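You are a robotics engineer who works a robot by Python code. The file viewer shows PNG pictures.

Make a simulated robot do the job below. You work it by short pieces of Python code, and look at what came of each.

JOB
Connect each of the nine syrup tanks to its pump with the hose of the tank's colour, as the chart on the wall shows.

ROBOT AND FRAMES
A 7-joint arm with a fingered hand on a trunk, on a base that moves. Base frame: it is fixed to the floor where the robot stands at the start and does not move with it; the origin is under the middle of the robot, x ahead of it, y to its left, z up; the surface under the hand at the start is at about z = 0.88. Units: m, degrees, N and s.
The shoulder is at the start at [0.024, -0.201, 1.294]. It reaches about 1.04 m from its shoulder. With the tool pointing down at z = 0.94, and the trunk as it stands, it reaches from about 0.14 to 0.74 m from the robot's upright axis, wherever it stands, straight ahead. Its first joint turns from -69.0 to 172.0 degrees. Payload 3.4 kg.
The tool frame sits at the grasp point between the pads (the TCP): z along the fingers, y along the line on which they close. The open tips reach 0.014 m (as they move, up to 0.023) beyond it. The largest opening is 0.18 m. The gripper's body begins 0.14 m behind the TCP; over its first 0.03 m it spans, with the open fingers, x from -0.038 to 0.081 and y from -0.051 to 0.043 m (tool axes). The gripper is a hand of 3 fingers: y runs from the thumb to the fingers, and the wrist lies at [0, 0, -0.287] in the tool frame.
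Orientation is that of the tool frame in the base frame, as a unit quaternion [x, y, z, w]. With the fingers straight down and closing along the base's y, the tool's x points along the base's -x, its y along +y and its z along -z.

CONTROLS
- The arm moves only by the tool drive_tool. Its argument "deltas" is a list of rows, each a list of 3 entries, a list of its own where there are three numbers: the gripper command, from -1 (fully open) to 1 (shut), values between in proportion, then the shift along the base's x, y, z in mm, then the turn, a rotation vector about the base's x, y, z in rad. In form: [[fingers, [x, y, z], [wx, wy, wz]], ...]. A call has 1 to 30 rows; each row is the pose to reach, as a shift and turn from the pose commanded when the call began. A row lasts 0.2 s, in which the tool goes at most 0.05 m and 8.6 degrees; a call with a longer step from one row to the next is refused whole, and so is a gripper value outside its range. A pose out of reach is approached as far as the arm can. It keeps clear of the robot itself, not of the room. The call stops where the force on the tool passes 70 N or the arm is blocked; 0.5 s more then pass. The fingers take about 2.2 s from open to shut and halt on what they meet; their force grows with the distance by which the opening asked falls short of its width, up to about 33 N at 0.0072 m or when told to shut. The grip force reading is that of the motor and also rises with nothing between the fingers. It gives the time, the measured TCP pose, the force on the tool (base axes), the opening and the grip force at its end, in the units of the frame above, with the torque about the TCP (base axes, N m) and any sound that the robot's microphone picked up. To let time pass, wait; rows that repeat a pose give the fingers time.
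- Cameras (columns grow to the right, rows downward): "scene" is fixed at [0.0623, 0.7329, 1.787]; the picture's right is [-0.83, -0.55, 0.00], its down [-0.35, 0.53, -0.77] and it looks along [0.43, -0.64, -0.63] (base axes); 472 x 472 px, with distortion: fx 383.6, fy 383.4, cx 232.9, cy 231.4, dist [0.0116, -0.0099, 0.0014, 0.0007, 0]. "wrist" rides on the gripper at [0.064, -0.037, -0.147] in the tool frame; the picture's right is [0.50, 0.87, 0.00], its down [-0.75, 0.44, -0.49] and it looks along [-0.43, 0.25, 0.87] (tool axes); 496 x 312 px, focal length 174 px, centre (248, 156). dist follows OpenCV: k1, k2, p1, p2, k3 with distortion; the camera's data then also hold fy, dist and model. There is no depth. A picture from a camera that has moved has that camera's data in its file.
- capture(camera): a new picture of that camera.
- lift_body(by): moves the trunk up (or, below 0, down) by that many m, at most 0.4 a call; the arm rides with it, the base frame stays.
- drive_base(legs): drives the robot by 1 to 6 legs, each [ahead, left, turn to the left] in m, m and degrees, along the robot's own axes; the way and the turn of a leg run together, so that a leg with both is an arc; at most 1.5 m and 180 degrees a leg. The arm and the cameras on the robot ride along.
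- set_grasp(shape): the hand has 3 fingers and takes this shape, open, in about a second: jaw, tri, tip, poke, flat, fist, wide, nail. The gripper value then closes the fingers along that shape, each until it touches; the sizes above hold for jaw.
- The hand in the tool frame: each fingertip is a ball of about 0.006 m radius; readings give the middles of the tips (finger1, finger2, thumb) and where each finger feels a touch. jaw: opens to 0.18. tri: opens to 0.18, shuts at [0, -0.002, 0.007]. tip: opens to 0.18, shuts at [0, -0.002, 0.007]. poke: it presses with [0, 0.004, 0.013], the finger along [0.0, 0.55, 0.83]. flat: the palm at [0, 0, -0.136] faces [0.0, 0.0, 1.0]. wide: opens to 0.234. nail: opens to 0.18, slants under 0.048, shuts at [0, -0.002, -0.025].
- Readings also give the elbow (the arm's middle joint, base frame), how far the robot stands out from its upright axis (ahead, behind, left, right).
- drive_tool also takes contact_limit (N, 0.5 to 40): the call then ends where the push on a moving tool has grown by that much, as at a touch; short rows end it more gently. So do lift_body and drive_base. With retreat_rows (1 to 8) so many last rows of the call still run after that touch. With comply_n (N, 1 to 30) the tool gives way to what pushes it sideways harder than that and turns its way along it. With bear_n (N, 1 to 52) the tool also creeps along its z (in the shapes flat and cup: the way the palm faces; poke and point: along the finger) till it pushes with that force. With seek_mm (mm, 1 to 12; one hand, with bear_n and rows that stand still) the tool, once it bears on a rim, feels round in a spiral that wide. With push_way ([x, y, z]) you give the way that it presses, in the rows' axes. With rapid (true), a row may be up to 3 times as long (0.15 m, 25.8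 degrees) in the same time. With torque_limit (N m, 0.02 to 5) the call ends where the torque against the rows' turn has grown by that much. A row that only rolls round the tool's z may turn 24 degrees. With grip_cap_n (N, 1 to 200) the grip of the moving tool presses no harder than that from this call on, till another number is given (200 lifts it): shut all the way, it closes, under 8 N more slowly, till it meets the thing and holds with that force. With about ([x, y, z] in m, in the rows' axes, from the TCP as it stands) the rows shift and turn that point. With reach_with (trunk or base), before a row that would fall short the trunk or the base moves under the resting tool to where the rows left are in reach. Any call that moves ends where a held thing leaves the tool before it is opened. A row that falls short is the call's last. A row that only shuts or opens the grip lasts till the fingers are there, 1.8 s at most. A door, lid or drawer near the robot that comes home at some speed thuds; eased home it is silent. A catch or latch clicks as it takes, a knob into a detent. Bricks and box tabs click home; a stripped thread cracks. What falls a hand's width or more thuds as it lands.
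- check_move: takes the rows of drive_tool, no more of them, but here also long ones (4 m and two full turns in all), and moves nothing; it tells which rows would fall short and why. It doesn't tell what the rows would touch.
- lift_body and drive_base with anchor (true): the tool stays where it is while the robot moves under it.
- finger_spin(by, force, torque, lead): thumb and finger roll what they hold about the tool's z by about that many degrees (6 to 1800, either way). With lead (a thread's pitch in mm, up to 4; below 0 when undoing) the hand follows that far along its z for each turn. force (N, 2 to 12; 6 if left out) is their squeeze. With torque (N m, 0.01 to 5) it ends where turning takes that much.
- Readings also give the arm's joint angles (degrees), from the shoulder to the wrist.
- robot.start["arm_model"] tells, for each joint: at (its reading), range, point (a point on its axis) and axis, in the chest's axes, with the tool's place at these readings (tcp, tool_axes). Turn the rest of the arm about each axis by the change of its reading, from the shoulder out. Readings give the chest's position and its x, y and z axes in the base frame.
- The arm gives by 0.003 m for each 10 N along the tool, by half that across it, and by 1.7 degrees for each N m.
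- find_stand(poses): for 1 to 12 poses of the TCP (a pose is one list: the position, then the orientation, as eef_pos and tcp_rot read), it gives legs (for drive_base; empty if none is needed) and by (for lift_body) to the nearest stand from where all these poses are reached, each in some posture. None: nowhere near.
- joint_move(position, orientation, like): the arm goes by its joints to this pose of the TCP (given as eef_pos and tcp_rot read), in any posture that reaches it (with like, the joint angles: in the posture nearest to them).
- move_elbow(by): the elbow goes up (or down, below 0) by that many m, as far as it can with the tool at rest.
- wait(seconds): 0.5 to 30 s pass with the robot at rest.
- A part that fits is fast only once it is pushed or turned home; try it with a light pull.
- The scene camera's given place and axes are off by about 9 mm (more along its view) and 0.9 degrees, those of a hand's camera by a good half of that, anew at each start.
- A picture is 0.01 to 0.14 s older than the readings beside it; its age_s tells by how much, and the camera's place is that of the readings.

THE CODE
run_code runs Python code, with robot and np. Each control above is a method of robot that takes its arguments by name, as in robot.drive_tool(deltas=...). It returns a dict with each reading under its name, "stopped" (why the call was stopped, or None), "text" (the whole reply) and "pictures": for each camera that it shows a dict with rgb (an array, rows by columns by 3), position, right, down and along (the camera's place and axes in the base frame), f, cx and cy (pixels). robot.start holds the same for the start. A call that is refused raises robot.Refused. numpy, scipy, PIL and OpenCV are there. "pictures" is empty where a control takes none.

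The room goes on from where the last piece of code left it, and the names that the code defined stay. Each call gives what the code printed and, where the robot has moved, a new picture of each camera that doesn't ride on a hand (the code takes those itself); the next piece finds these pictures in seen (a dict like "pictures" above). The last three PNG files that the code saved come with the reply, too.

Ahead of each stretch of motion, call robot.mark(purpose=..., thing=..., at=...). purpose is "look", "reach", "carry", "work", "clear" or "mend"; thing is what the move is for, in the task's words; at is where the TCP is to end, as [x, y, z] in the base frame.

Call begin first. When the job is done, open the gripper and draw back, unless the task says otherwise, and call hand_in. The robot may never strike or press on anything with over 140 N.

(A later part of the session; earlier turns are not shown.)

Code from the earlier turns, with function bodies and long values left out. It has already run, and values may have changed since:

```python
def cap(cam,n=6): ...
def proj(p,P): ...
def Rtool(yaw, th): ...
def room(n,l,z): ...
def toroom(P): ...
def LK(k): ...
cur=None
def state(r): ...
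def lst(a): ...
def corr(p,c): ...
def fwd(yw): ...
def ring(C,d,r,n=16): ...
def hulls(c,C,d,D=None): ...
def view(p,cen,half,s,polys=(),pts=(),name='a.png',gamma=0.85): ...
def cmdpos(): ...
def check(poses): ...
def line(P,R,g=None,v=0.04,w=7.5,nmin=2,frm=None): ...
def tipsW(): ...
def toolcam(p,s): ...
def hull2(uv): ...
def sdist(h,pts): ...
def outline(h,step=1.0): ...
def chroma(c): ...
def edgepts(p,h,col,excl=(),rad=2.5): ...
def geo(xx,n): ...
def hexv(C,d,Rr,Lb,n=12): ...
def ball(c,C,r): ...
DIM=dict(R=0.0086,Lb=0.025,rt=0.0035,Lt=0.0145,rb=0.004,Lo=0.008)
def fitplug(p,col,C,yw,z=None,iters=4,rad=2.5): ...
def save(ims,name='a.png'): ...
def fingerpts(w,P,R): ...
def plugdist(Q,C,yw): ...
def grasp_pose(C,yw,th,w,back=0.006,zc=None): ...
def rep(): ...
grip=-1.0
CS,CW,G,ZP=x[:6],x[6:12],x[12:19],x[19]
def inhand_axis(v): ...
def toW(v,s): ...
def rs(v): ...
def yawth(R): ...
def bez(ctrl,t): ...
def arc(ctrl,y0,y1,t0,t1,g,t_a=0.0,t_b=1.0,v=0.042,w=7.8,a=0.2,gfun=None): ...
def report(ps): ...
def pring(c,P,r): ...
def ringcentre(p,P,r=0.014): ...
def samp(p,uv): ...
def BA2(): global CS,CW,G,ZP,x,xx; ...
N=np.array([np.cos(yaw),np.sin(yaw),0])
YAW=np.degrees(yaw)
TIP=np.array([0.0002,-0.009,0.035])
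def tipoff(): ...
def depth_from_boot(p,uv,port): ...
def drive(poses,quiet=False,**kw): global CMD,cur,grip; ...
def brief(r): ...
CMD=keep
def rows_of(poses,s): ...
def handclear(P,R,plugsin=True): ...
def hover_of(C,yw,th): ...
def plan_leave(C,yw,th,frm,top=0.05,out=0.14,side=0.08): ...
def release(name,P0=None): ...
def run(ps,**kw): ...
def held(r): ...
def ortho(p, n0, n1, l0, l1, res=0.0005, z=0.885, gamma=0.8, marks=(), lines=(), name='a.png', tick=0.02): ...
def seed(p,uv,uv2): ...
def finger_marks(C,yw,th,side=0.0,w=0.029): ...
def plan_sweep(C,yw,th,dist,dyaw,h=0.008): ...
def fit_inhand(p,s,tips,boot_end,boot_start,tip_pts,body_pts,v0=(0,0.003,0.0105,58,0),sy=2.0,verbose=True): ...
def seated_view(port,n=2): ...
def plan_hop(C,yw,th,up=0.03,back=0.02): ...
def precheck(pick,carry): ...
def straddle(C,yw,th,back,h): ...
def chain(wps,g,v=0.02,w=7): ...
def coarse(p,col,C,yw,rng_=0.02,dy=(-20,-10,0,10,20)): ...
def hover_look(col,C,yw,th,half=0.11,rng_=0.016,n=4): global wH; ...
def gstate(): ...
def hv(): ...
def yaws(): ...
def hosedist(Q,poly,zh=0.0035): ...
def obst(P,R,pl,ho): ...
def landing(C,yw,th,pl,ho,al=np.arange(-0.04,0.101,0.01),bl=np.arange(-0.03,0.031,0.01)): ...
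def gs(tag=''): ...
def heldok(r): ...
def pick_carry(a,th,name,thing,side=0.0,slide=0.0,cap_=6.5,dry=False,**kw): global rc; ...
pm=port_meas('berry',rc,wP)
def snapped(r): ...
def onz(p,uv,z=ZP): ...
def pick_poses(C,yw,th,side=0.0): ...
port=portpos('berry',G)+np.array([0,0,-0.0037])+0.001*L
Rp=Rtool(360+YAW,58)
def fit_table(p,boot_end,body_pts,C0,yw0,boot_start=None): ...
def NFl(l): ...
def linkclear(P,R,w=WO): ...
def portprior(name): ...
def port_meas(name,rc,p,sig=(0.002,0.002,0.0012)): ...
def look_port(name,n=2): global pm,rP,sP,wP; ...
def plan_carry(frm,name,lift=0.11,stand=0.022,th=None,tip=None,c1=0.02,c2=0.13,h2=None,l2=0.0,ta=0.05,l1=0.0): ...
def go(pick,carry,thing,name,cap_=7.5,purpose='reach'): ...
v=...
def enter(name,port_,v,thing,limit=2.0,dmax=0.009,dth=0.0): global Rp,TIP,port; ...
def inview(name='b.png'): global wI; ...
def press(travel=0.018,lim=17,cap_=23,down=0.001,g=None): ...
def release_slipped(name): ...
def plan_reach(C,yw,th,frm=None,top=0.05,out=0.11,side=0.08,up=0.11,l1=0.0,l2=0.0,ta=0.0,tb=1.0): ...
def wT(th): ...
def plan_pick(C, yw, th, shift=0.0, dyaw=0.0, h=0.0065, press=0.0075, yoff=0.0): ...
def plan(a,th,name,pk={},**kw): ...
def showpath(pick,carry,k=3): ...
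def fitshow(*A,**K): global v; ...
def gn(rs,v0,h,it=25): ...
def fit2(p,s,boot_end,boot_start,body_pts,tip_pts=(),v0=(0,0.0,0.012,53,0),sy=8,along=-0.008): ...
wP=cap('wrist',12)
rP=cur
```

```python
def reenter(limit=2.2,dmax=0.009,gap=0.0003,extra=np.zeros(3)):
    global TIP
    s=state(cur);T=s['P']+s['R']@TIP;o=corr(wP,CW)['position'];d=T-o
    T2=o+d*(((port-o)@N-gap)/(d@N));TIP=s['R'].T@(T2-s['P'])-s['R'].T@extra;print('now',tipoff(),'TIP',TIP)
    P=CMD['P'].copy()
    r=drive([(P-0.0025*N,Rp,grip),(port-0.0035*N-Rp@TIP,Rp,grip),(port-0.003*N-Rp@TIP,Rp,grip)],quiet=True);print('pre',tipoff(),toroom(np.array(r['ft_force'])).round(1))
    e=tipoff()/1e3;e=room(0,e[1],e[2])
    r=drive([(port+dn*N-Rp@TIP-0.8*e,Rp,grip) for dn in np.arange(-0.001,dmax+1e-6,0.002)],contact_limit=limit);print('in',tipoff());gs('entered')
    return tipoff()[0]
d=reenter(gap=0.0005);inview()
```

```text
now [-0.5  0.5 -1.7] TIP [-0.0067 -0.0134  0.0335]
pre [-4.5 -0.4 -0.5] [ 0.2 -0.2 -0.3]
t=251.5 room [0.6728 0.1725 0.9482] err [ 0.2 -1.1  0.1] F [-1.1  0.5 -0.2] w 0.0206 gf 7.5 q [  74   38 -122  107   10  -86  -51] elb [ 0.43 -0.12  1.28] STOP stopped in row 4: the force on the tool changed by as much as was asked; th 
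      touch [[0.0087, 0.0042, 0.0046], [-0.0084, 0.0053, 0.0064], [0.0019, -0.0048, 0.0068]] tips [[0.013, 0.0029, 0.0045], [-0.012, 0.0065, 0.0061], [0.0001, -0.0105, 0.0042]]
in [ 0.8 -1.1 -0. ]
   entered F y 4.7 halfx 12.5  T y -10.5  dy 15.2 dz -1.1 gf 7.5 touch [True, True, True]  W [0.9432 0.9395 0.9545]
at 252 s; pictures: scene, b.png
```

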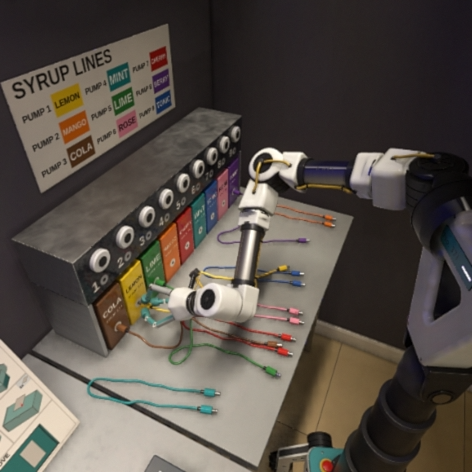

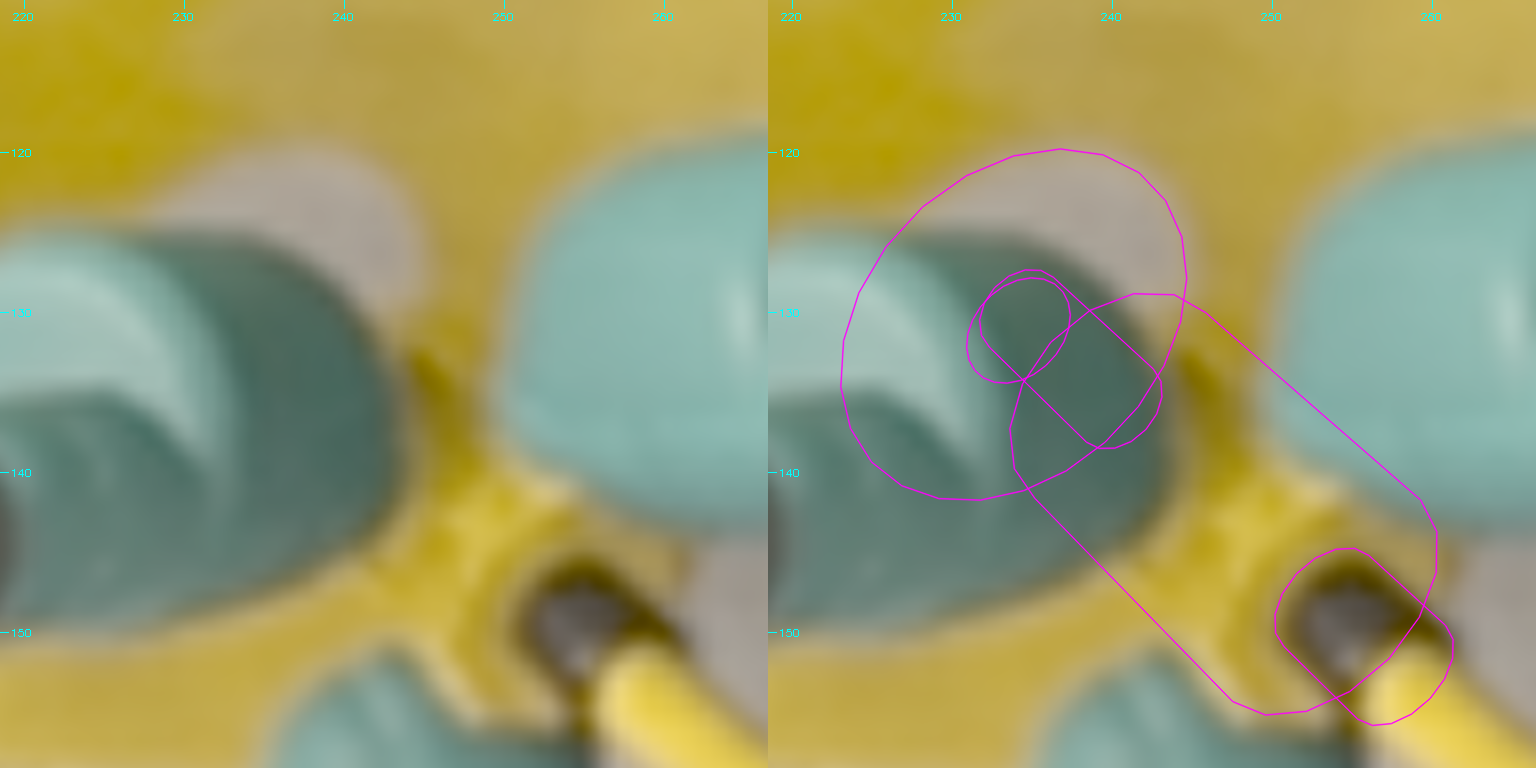

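```python
sc=cap('scene',30);cs=corr(sc,CS);s=state(cur);T=s['P']+s['R']@TIP;C_,d_=toW(v,s);C_=T-0.026*d_
u=proj(cs,port)[0];print(u)
save([view(sc,u+[8,4],18,22,name=None,gamma=0.7),view(sc,u+[8,4],18,22,hulls(cs,C_,d_)+[pring(cs,port,0.014)],name=None,gamma=0.7)],'b.png')
wP=cap('wrist',12);sP=state(cur);rP=cur
# local contrast view of the plug in the hand
g_=wP['rgb'];lum=g_[...,0]*0.5+g_[...,1]*0.5;q=dict(wP);x=np.clip((lum-np.percentile(lum[125:142,241:251],2))/(np.percentile(lum[125:142,241:251],98)-np.percentile(lum[125:142,241:251],2)),0,1)*255;q['rgb']=np.stack([x]*3,-1)
view(q,(245,137),18,22,name='c.png',gamma=1.0);
```

```text
[137.8264 302.1627]
at 252 s; pictures: b.png, c.png
```

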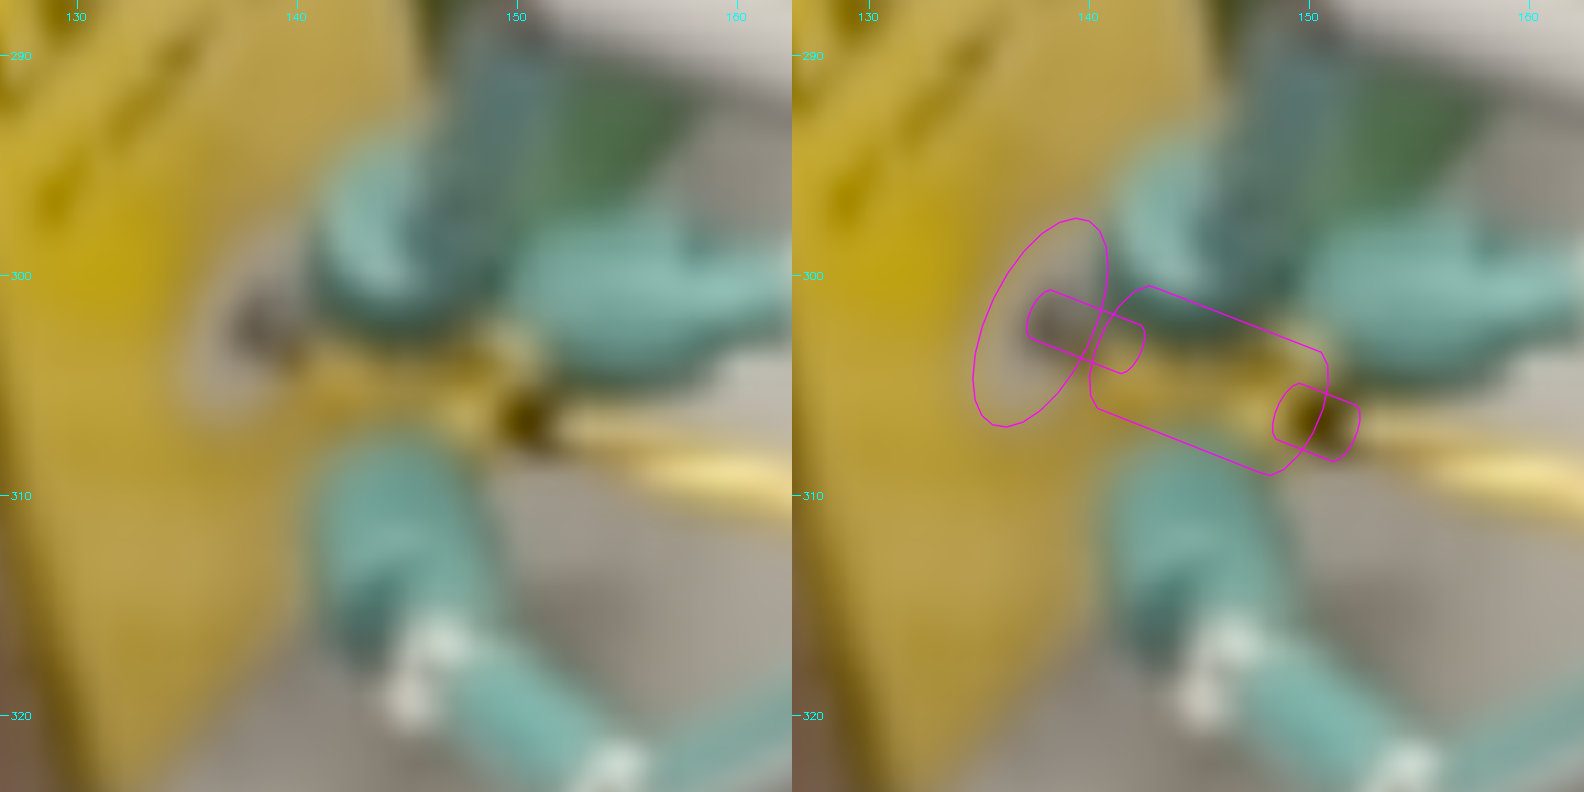

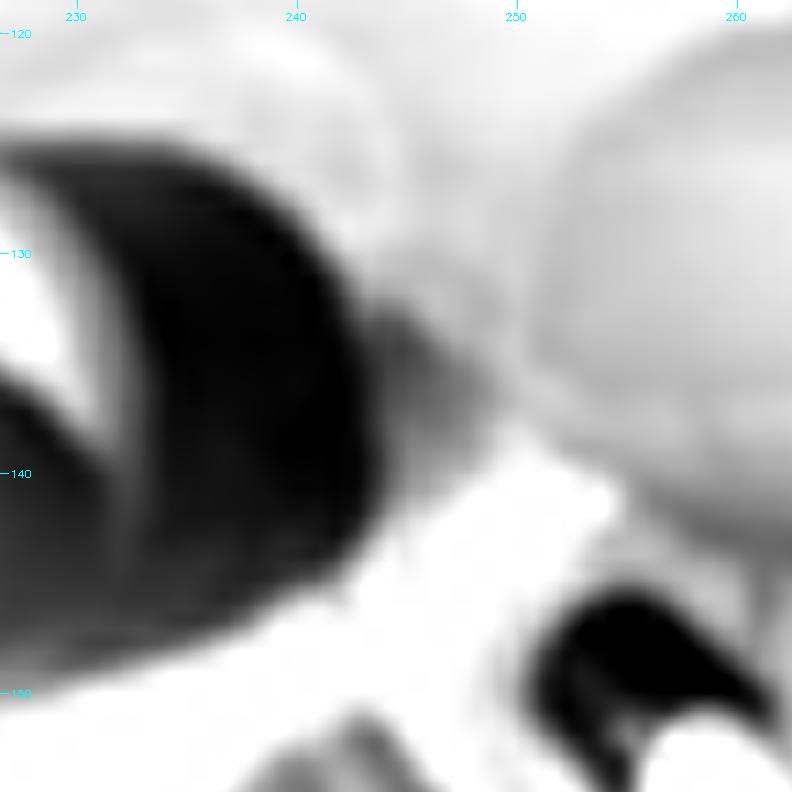

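```python
r=press(travel=0.011,lim=6,cap_=15,down=0.0005);inview()
sc=cap('scene',20);save([view(sc,u+[8,4],18,22,name=None,gamma=0.7)],'c.png')
```

```text
t=252.8 room [0.6732 0.1748 0.9484] err [-0.6  1.5  0.7] F [-1.8  1.1  1.1] w 0.02 gf 15.0 q [  74   38 -122  107   10  -85  -51] elb [ 0.43 -0.12  1.28] STOP stopped in row 4: the force on the tool changed by as much as was asked; th 
      touch [[0.0085, 0.0025, 0.0052], [-0.0079, 0.0047, 0.0054], [0.0007, -0.003, 0.0053]] tips [[0.0119, 0.0018, 0.005], [-0.012, 0.0061, 0.0051], [-0.0002, -0.0068, 0.0028]]
pressed [1.3 1.2 0.3]
   pressed F y 4.0 halfx 11.9  T y -6.8  dy 10.8 dz -2.3 gf 15.0 touch [True, True, True]  W [0.944  0.9406 0.9525]
at 253 s; pictures: scene, b.png, c.png
```

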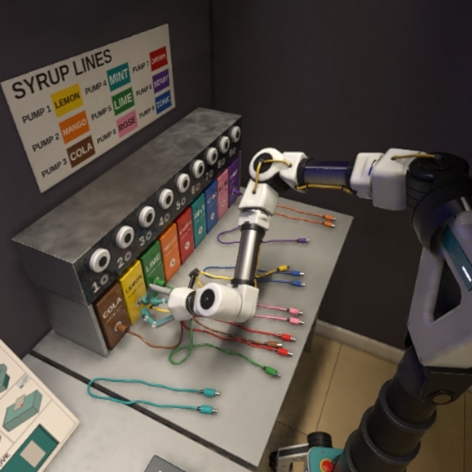

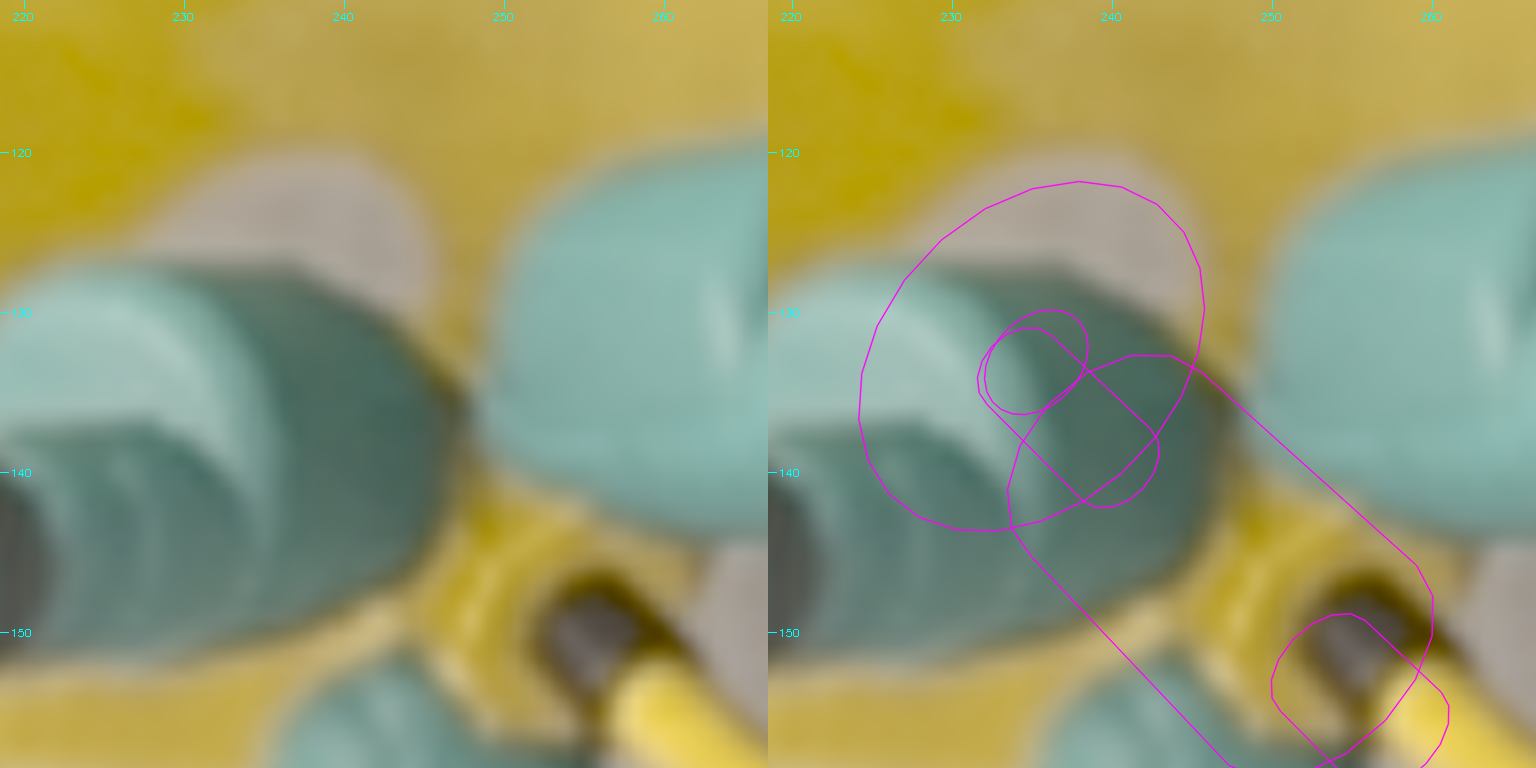

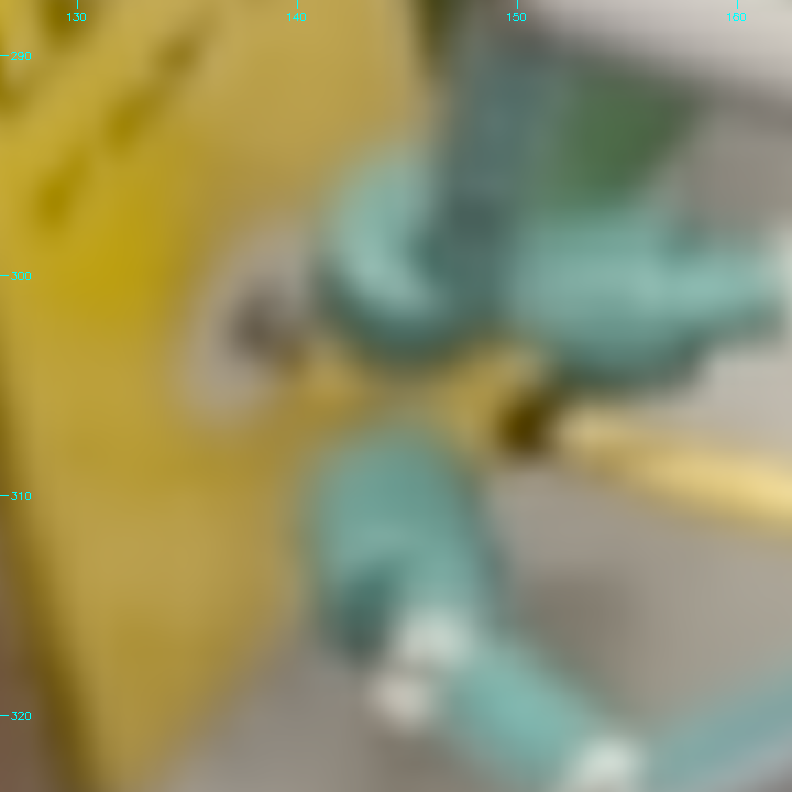

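```python
w0=wI;P=CMD['P'].copy()
r=drive([(P+dn*N,Rp,grip) for dn in(0.002,0.004,0.006,0.006)]);print(tipoff());gs('held')
w1=cap('wrist',3);sc1=cap('scene',10)
save([view(x,(243,137),24,16,name=None,gamma=0.8) for x in(w0,w1)],'b.png')
save([view(x,u+[8,4],18,22,name=None,gamma=0.7) for x in(sc,sc1)],'c.png')
```

```text
t=253.9 room [0.6758 0.1745 0.9474] err [-4.   1.2 -0.3] F [-10.2  -0.6   2.2] w 0.0204 gf 14.6 q [  74   38 -121  106   10  -85  -51] elb [ 0.43 -0.12  1.28]  
      touch [[0.0075, 0.0048, 0.0051], [-0.0082, 0.0064, 0.0052], [0.0006, -0.0023, 0.0051]] tips [[0.0119, 0.0035, 0.0049], [-0.0118, 0.0068, 0.005], [-0.0001, -0.0054, 0.002]]
[ 3.8  1.  -0.8]
   held F y 5.2 halfx 11.8  T y -5.4  dy 10.6 dz -2.9 gf 14.6 touch [True, True, True]  W [0.9417 0.939  0.9507]
at 254 s; pictures: scene, b.png, c.png
```

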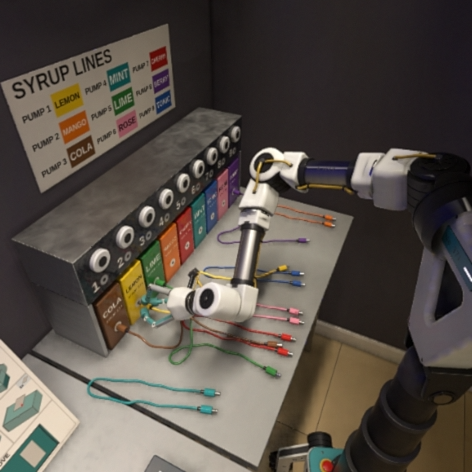

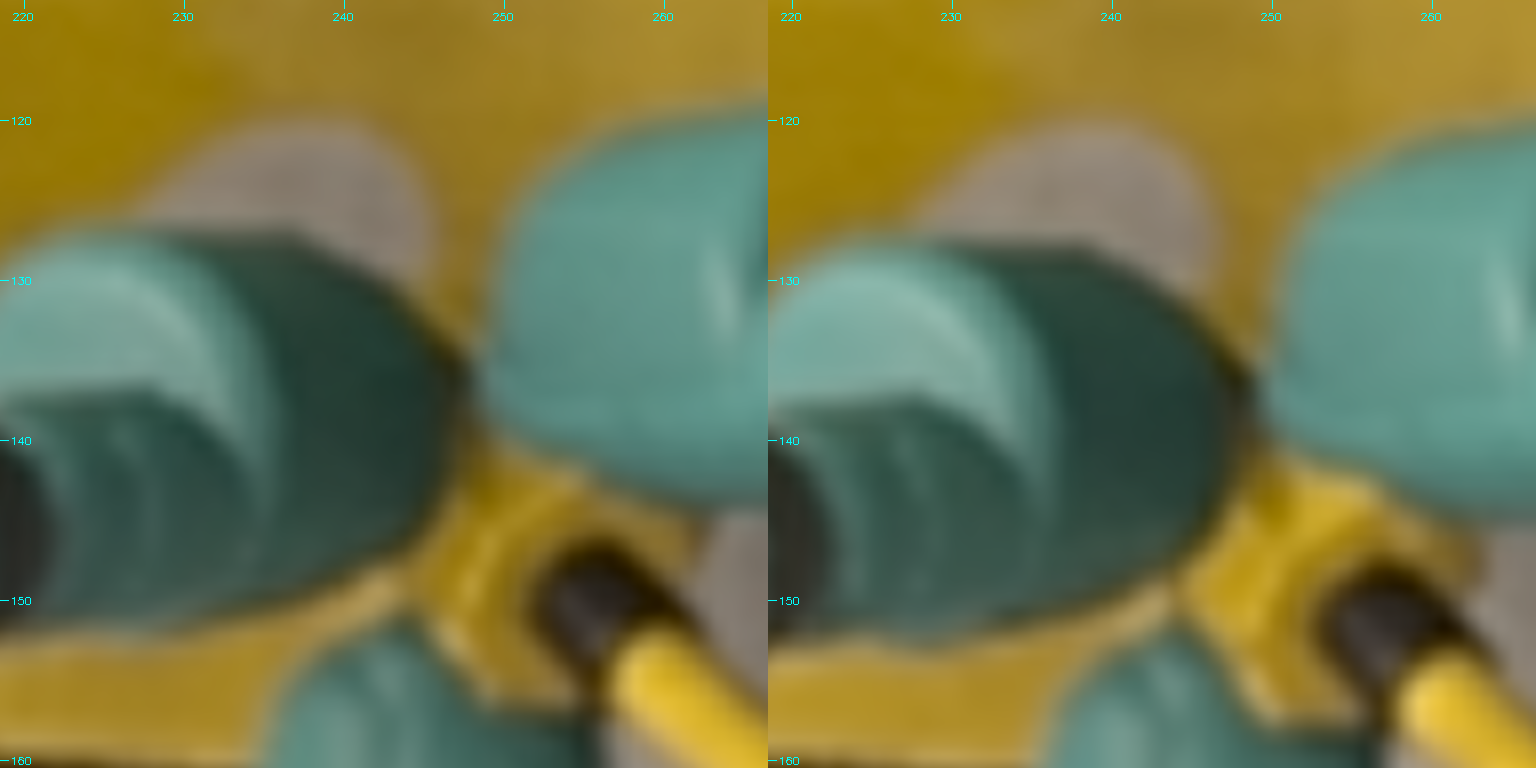

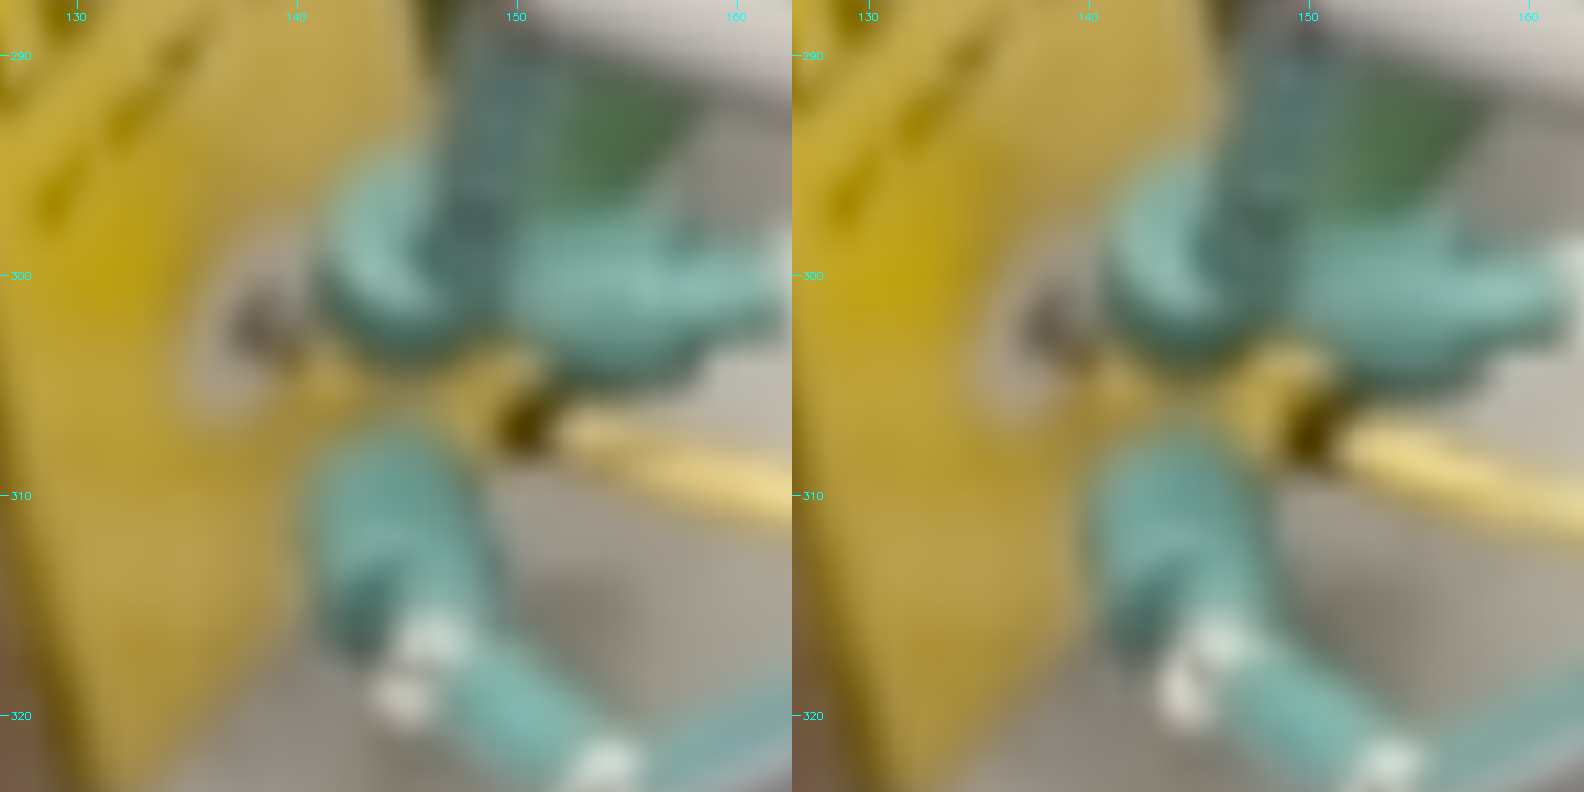

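```python
scF=cap('scene',30);wF=cap('wrist',12);sF=state(cur)
r=drive([(P+0.002*N,Rp,grip),(P-0.005*N,Rp,grip),(P-0.009*N,Rp,grip)],grip_cap_n=8);print(tipoff());gs('back')
wP=cap('wrist',16);sP=state(cur);rP=cur;sc2=cap('scene',30)
save([view(wP,(241,136),26,15,name=None,gamma=0.7),view(wP,(241,136),26,15,name=None,gamma=1.5)],'b.png')
save([view(x,u+[5,2],13,30,name=None,gamma=0.8) for x in(scF,sc2)],'c.png')
```

```text
t=255.1 room [0.6652 0.1725 0.9468] err [ 0.3 -0.8 -0.9] F [0.4 0.7 0.7] w 0.0197 gf 8.3 q [  73   38 -122  108    9  -87  -51] elb [ 0.43 -0.12  1.28]  
      touch [[0.0086, 0.0031, 0.0048], [-0.0084, 0.0045, 0.0064], [-0.0003, -0.006, 0.007]] tips [[0.0124, 0.0029, 0.0054], [-0.0123, 0.0054, 0.006], [0.0, -0.0088, 0.0038]]
[-6.7 -1.2 -1.3]
   back F y 4.2 halfx 12.4  T y -8.8  dy 13.0 dz -1.9 gf 8.3 touch [True, True, True]  W [0.9413 0.9391 0.9519]
at 255 s; pictures: scene, b.png, c.png
```

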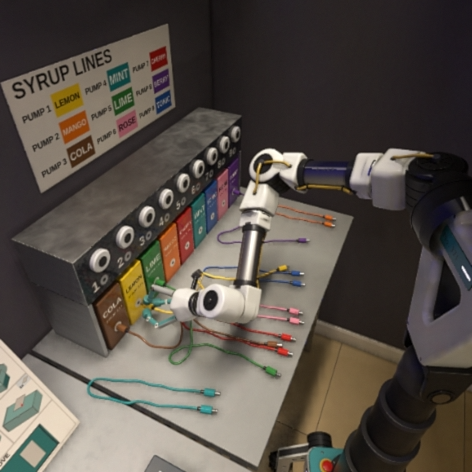

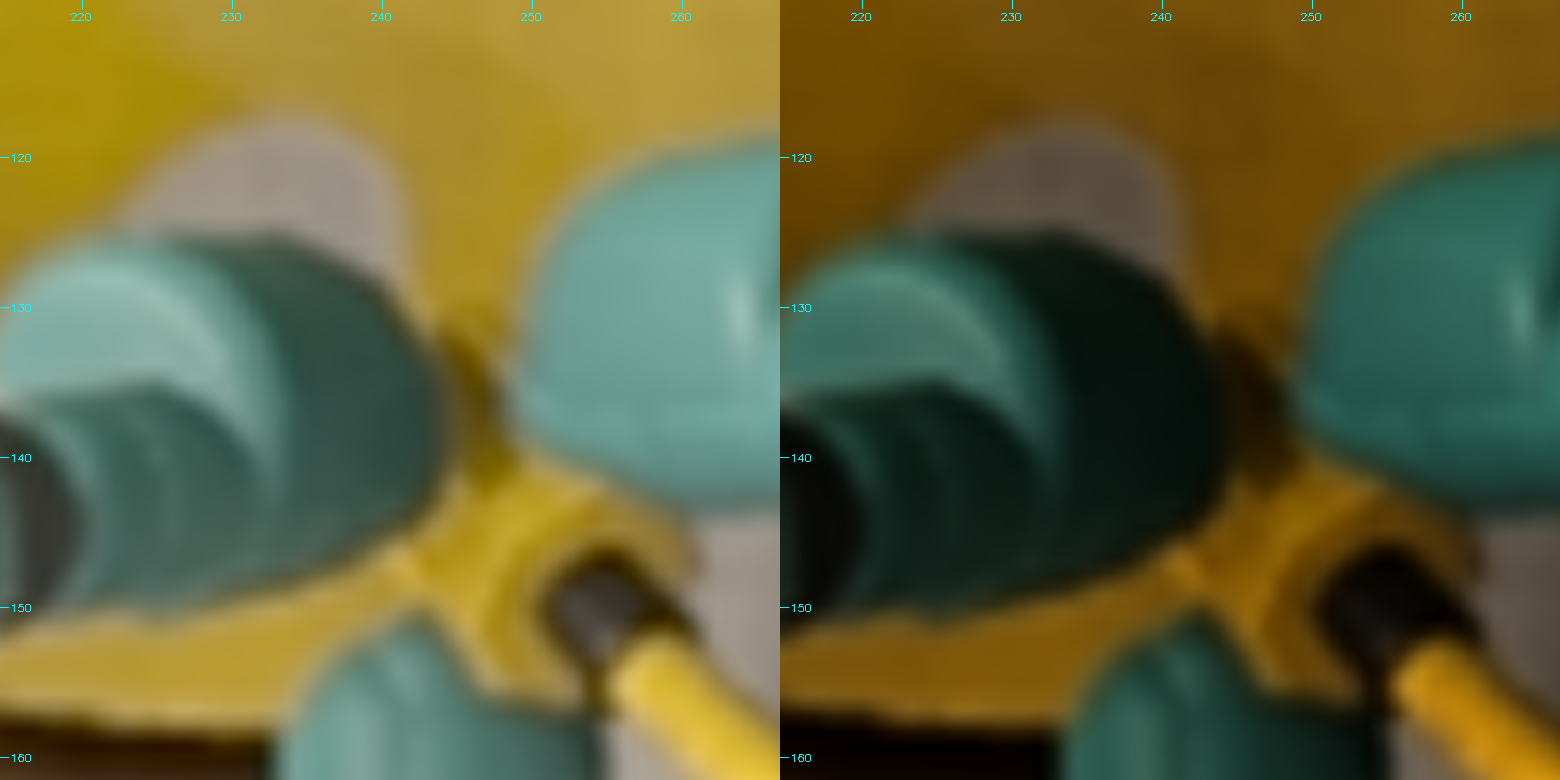

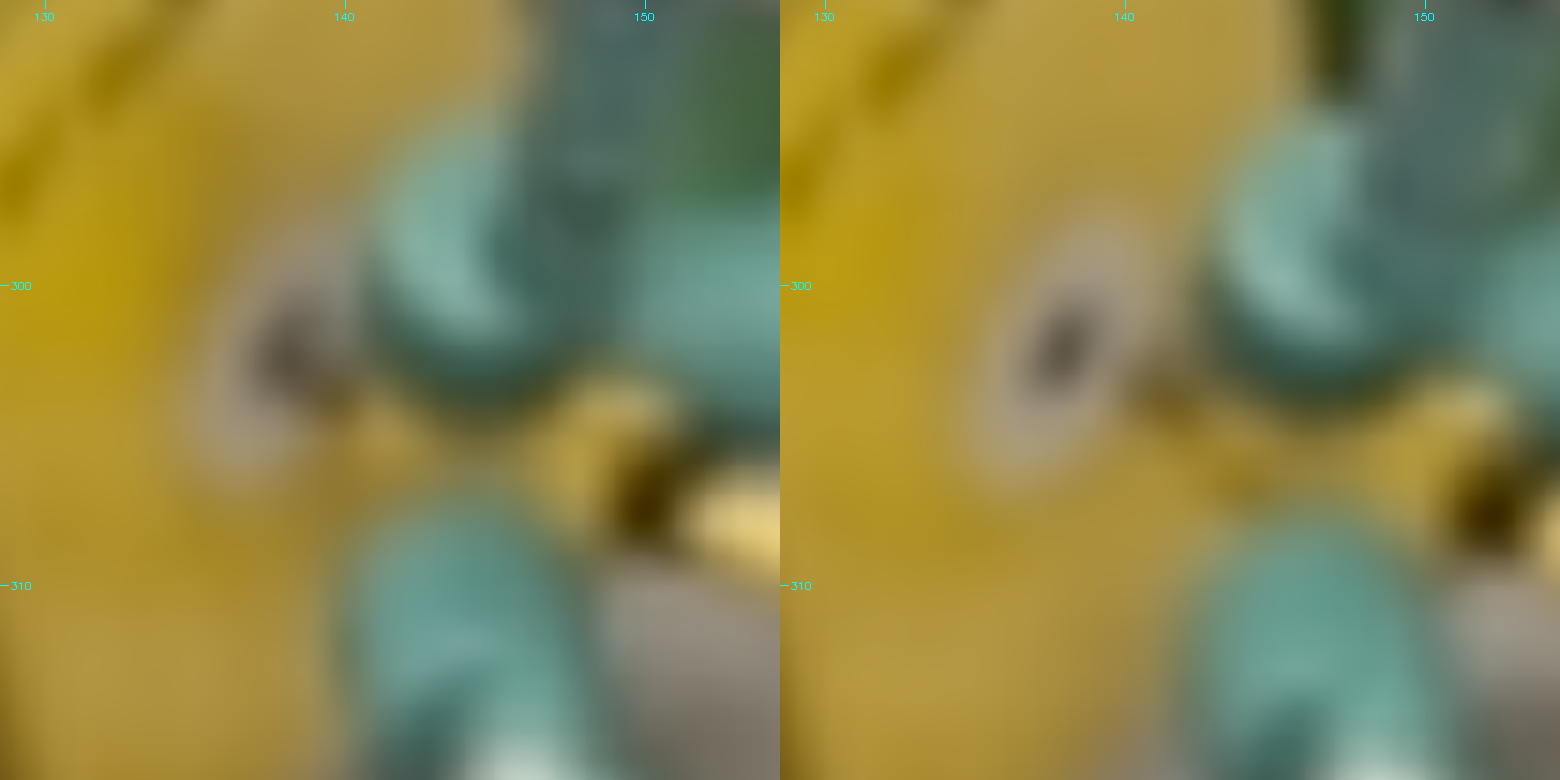

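```python
XB=-0.0012
def fit2(p,s,boot_end,boot_start,body_pts,tip_pts=(),v0=(0,0.0,0.012,53,0),sy=8,along=-0.008,extra=None):
    cw=corr(p,CW);tips=np.array(rP['fingertips'])+[XB,0,0]
    def rs(v):
        C,d=toW(v,s);Ct,dt=inhand_axis(v);h=hulls(cw,C,d,dict(DIM,R=0.0086))
        up=np.cross([1,0,0],dt);up*=-np.sign(up[1])/np.linalg.norm(up);sd=np.cross(dt,up);T=tips-Ct
        r=[(proj(cw,C-d*0.0204)[0]-boot_end)/0.6,(proj(cw,C-d*0.0124)[0]-boot_start)/0.7]
        r.append(sdist(h[0],np.array(body_pts,float))/0.6)
        if len(tip_pts): r.append(sdist(h[1],np.array(tip_pts,float))/0.6)
        if extra: r.append(extra(C,d))
        r.append([v[4]/sy,(T[:2]@sd).mean()/0.0008,(T[2]@sd)/0.002,(T[2]@up-0.0127)/0.0008,((T[:2]@dt).mean()-along)/0.0025]);return np.concatenate(r)
    v,res,S=gn(rs,v0,[2e-4,2e-4,2e-4,0.5,0.5]);C,d=toW(v,s);Ct,dt=inhand_axis(v)
    up=np.cross([1,0,0],dt);up*=-np.sign(up[1])
    print(v,'sd',(np.sqrt(np.diag(S))*[1e3,1e3,1e3,1,1]).round(1),res.round(1));print('along',((tips-Ct)@dt*1e3).round(1),'above axis',((tips-Ct)@up*1e3).round(1),'tip',Ct+0.026*dt,'px',proj(cw,C+0.026*d)[0].round(1))
    return v,None
fitshow((258.0,153.8),(254.5,149.8),[(261,146),(247.5,155.6),(245,153),(243,150.5),(245,129.6),(248,131.5)],v0=(0,0,0.012,56,-4),sy=12)
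C_,d_=toW(v,sP);off=np.array([138.0,302.1])-proj(cs,port)[0]
print('scene boot',proj(cs,C_-0.0164*d_)[0]+off,'tip mid',proj(cs,C_+0.02*d_)[0]+off,'tip end',proj(cs,C_+0.026*d_)[0]+off,'rel',toroom(C_+0.026*d_-port)*1e3)
print(ringcentre(wP,port,0.014),proj(corr(wP,CW),port))
save([view(sc2,u+[5,2],13,30,[h+off for h in hulls(cs,C_,d_)],name=None,gamma=0.8),view(wP,(241,136),26,15,[pring(corr(wP,CW),port,0.014)],name=None,gamma=0.7)],'c.png')
```

```text
[-0.0022  0.0011  0.0115 57.9814 -5.8451] sd [0.4 0.5 1.  3.3 1.6] [ 0.3  0.5 -1.  -0.5  0.   0.2  0.6  0.4  0.3 -0.1 -0.5  0.5  0.5 -0.3  0.6]
along [-7.4 -5.7 -1.3] above axis [ 1.7 -0.7 12.4] tip [-0.0049 -0.0126  0.0334] px [236.2 130.5]
scene boot [153.0738 307.6991] tip mid [142.5898 303.4187] tip end [140.8864 302.7234] rel [-7.5036 -2.8564 -1.9393]
None [[230.6254 129.2819]]
at 255 s; pictures: b.png, c.png
```

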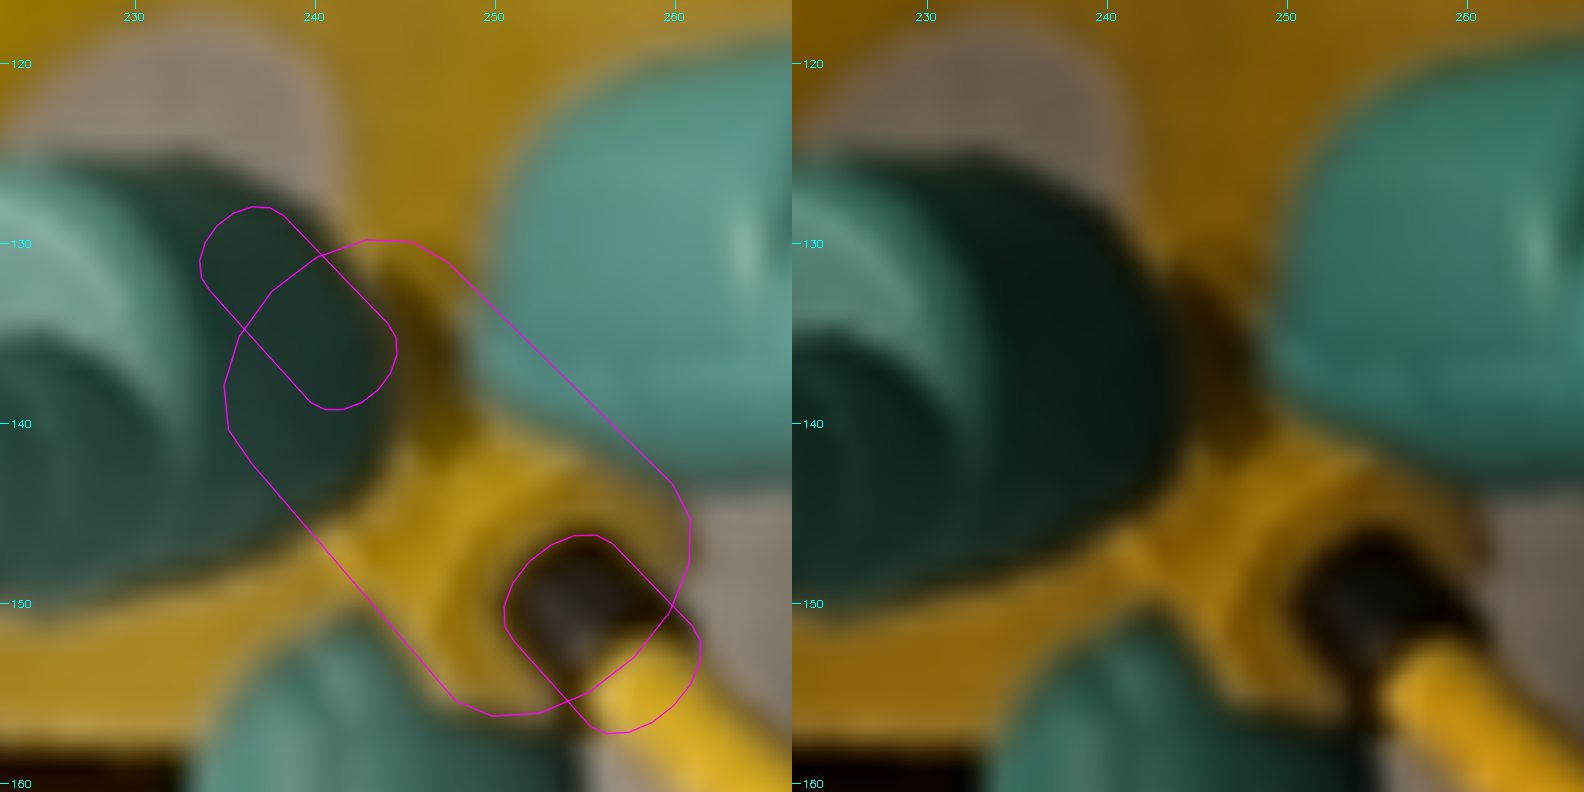

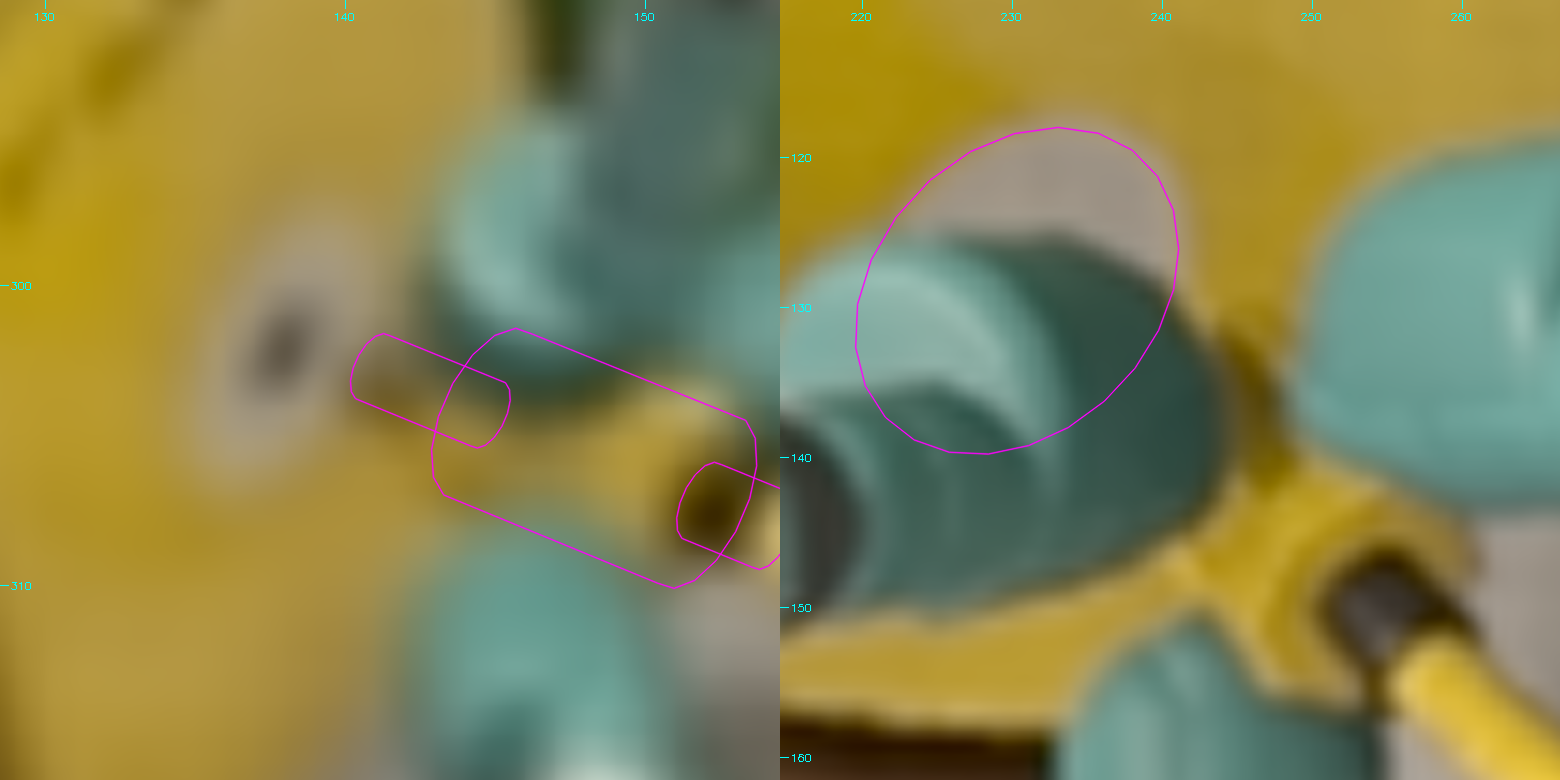

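```python
Ct,dt=inhand_axis(v);TIP=Ct+0.026*dt+np.array([-0.0008,0,0]);ywp=YAW-0.4+v[4];thp=v[3]
Rt=Rtool(ywp,thp+15)
def at(dn,dl,dz,R): return (port+room(dn,dl,dz)-R@TIP,R,grip)
ps=[at(-0.006+0.0005*k,0,0.0035*min(1,(k+1)/3),Rtool(ywp,56+(thp+15-56)*t)) for k,t in enumerate((0.15,0.45,0.8,1.0))];report(ps)
robot.mark(purpose='work',thing='yellow hose plug into the lemon tank',at=lst(at(0.011,0,0,Rtool(ywp,thp))[0]))
r=drive(ps);print(tipoff())
r=drive([at(dn,0,0.0035,Rt) for dn in np.arange(-0.003,0.0041,0.001)],contact_limit=1.5);print('touch',tipoff());gs('touch')
n0=(CMD['P']+Rt@TIP-port)@N;print('cmd depth',n0)
inview()
```

```text
rows 4 clear rack 0.057 table 0.042 | every row is in reach
t=256.5 room [0.6673 0.1752 0.9427] err [0.1 1.1 1. ] F [-0.5 -2.  -0.7] w 0.0197 gf 7.8 q [  65   33 -124   98   -8  -96  -44] elb [ 0.42 -0.09  1.23]  
      touch [[0.0078, 0.0028, 0.0048], [-0.0091, 0.003, 0.0067], [0.0001, -0.0038, 0.0063]] tips [[0.012, 0.0027, 0.0062], [-0.0121, 0.0032, 0.0062], [0.0, -0.0088, 0.0038]]
[-4.4  1.   4.5]
t=258.0 room [0.6694 0.1738 0.9409] err [-0.  -0.3 -0.9] F [-0.2  0.2 -0.5] w 0.0143 gf 7.8 q [  65   33 -124   98   -8  -95  -45] elb [ 0.42 -0.09  1.23] STOP stopped in row 4: the force on the tool changed by as much as was asked; th 
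      touch [[0.0091, 0.0019, 0.0058], [-0.0079, 0.003, 0.0074], [0.0003, -0.0022, 0.0061]] tips [[0.013, 0.0016, 0.0071], [-0.0114, 0.004, 0.0071], [-0.0002, -0.0067, 0.0047]]
touch [-2.3 -0.4  2.7]
   touch F y 2.8 halfx 12.2  T y -6.7  dy 9.5 dz -2.4 gf 7.8 touch [True, True, True]  W [0.9372 0.9351 0.9459]
cmd depth -0.0022513946484911574
at 259 s; pictures: scene, b.png
```

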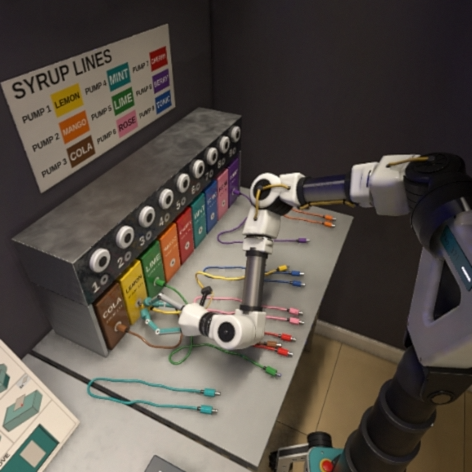

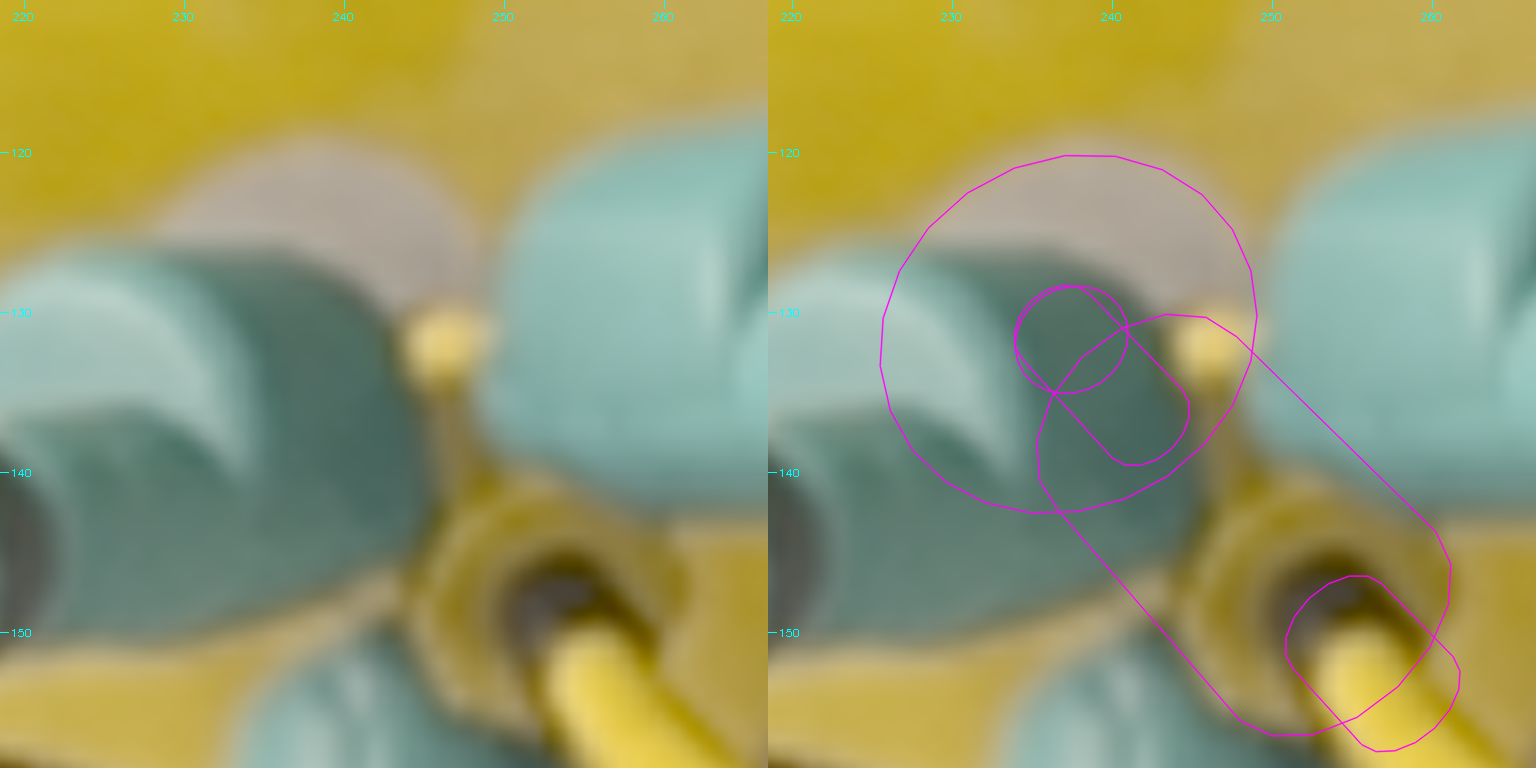

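```python
wP=cap('wrist',12);sP=state(cur);rP=cur;sc2=cap('scene',20)
save([view(wP,(243,138),24,16,name=None,gamma=0.9),view(wP,(270,170),128,3,name=None,gamma=0.7)],'b.png')
save([view(sc2,u+[7,3],16,24,name=None,gamma=0.8),view(sc2,(215,300),96,4,name=None,gamma=0.8)],'c.png')
```

```text
at 259 s; pictures: b.png, c.png
```

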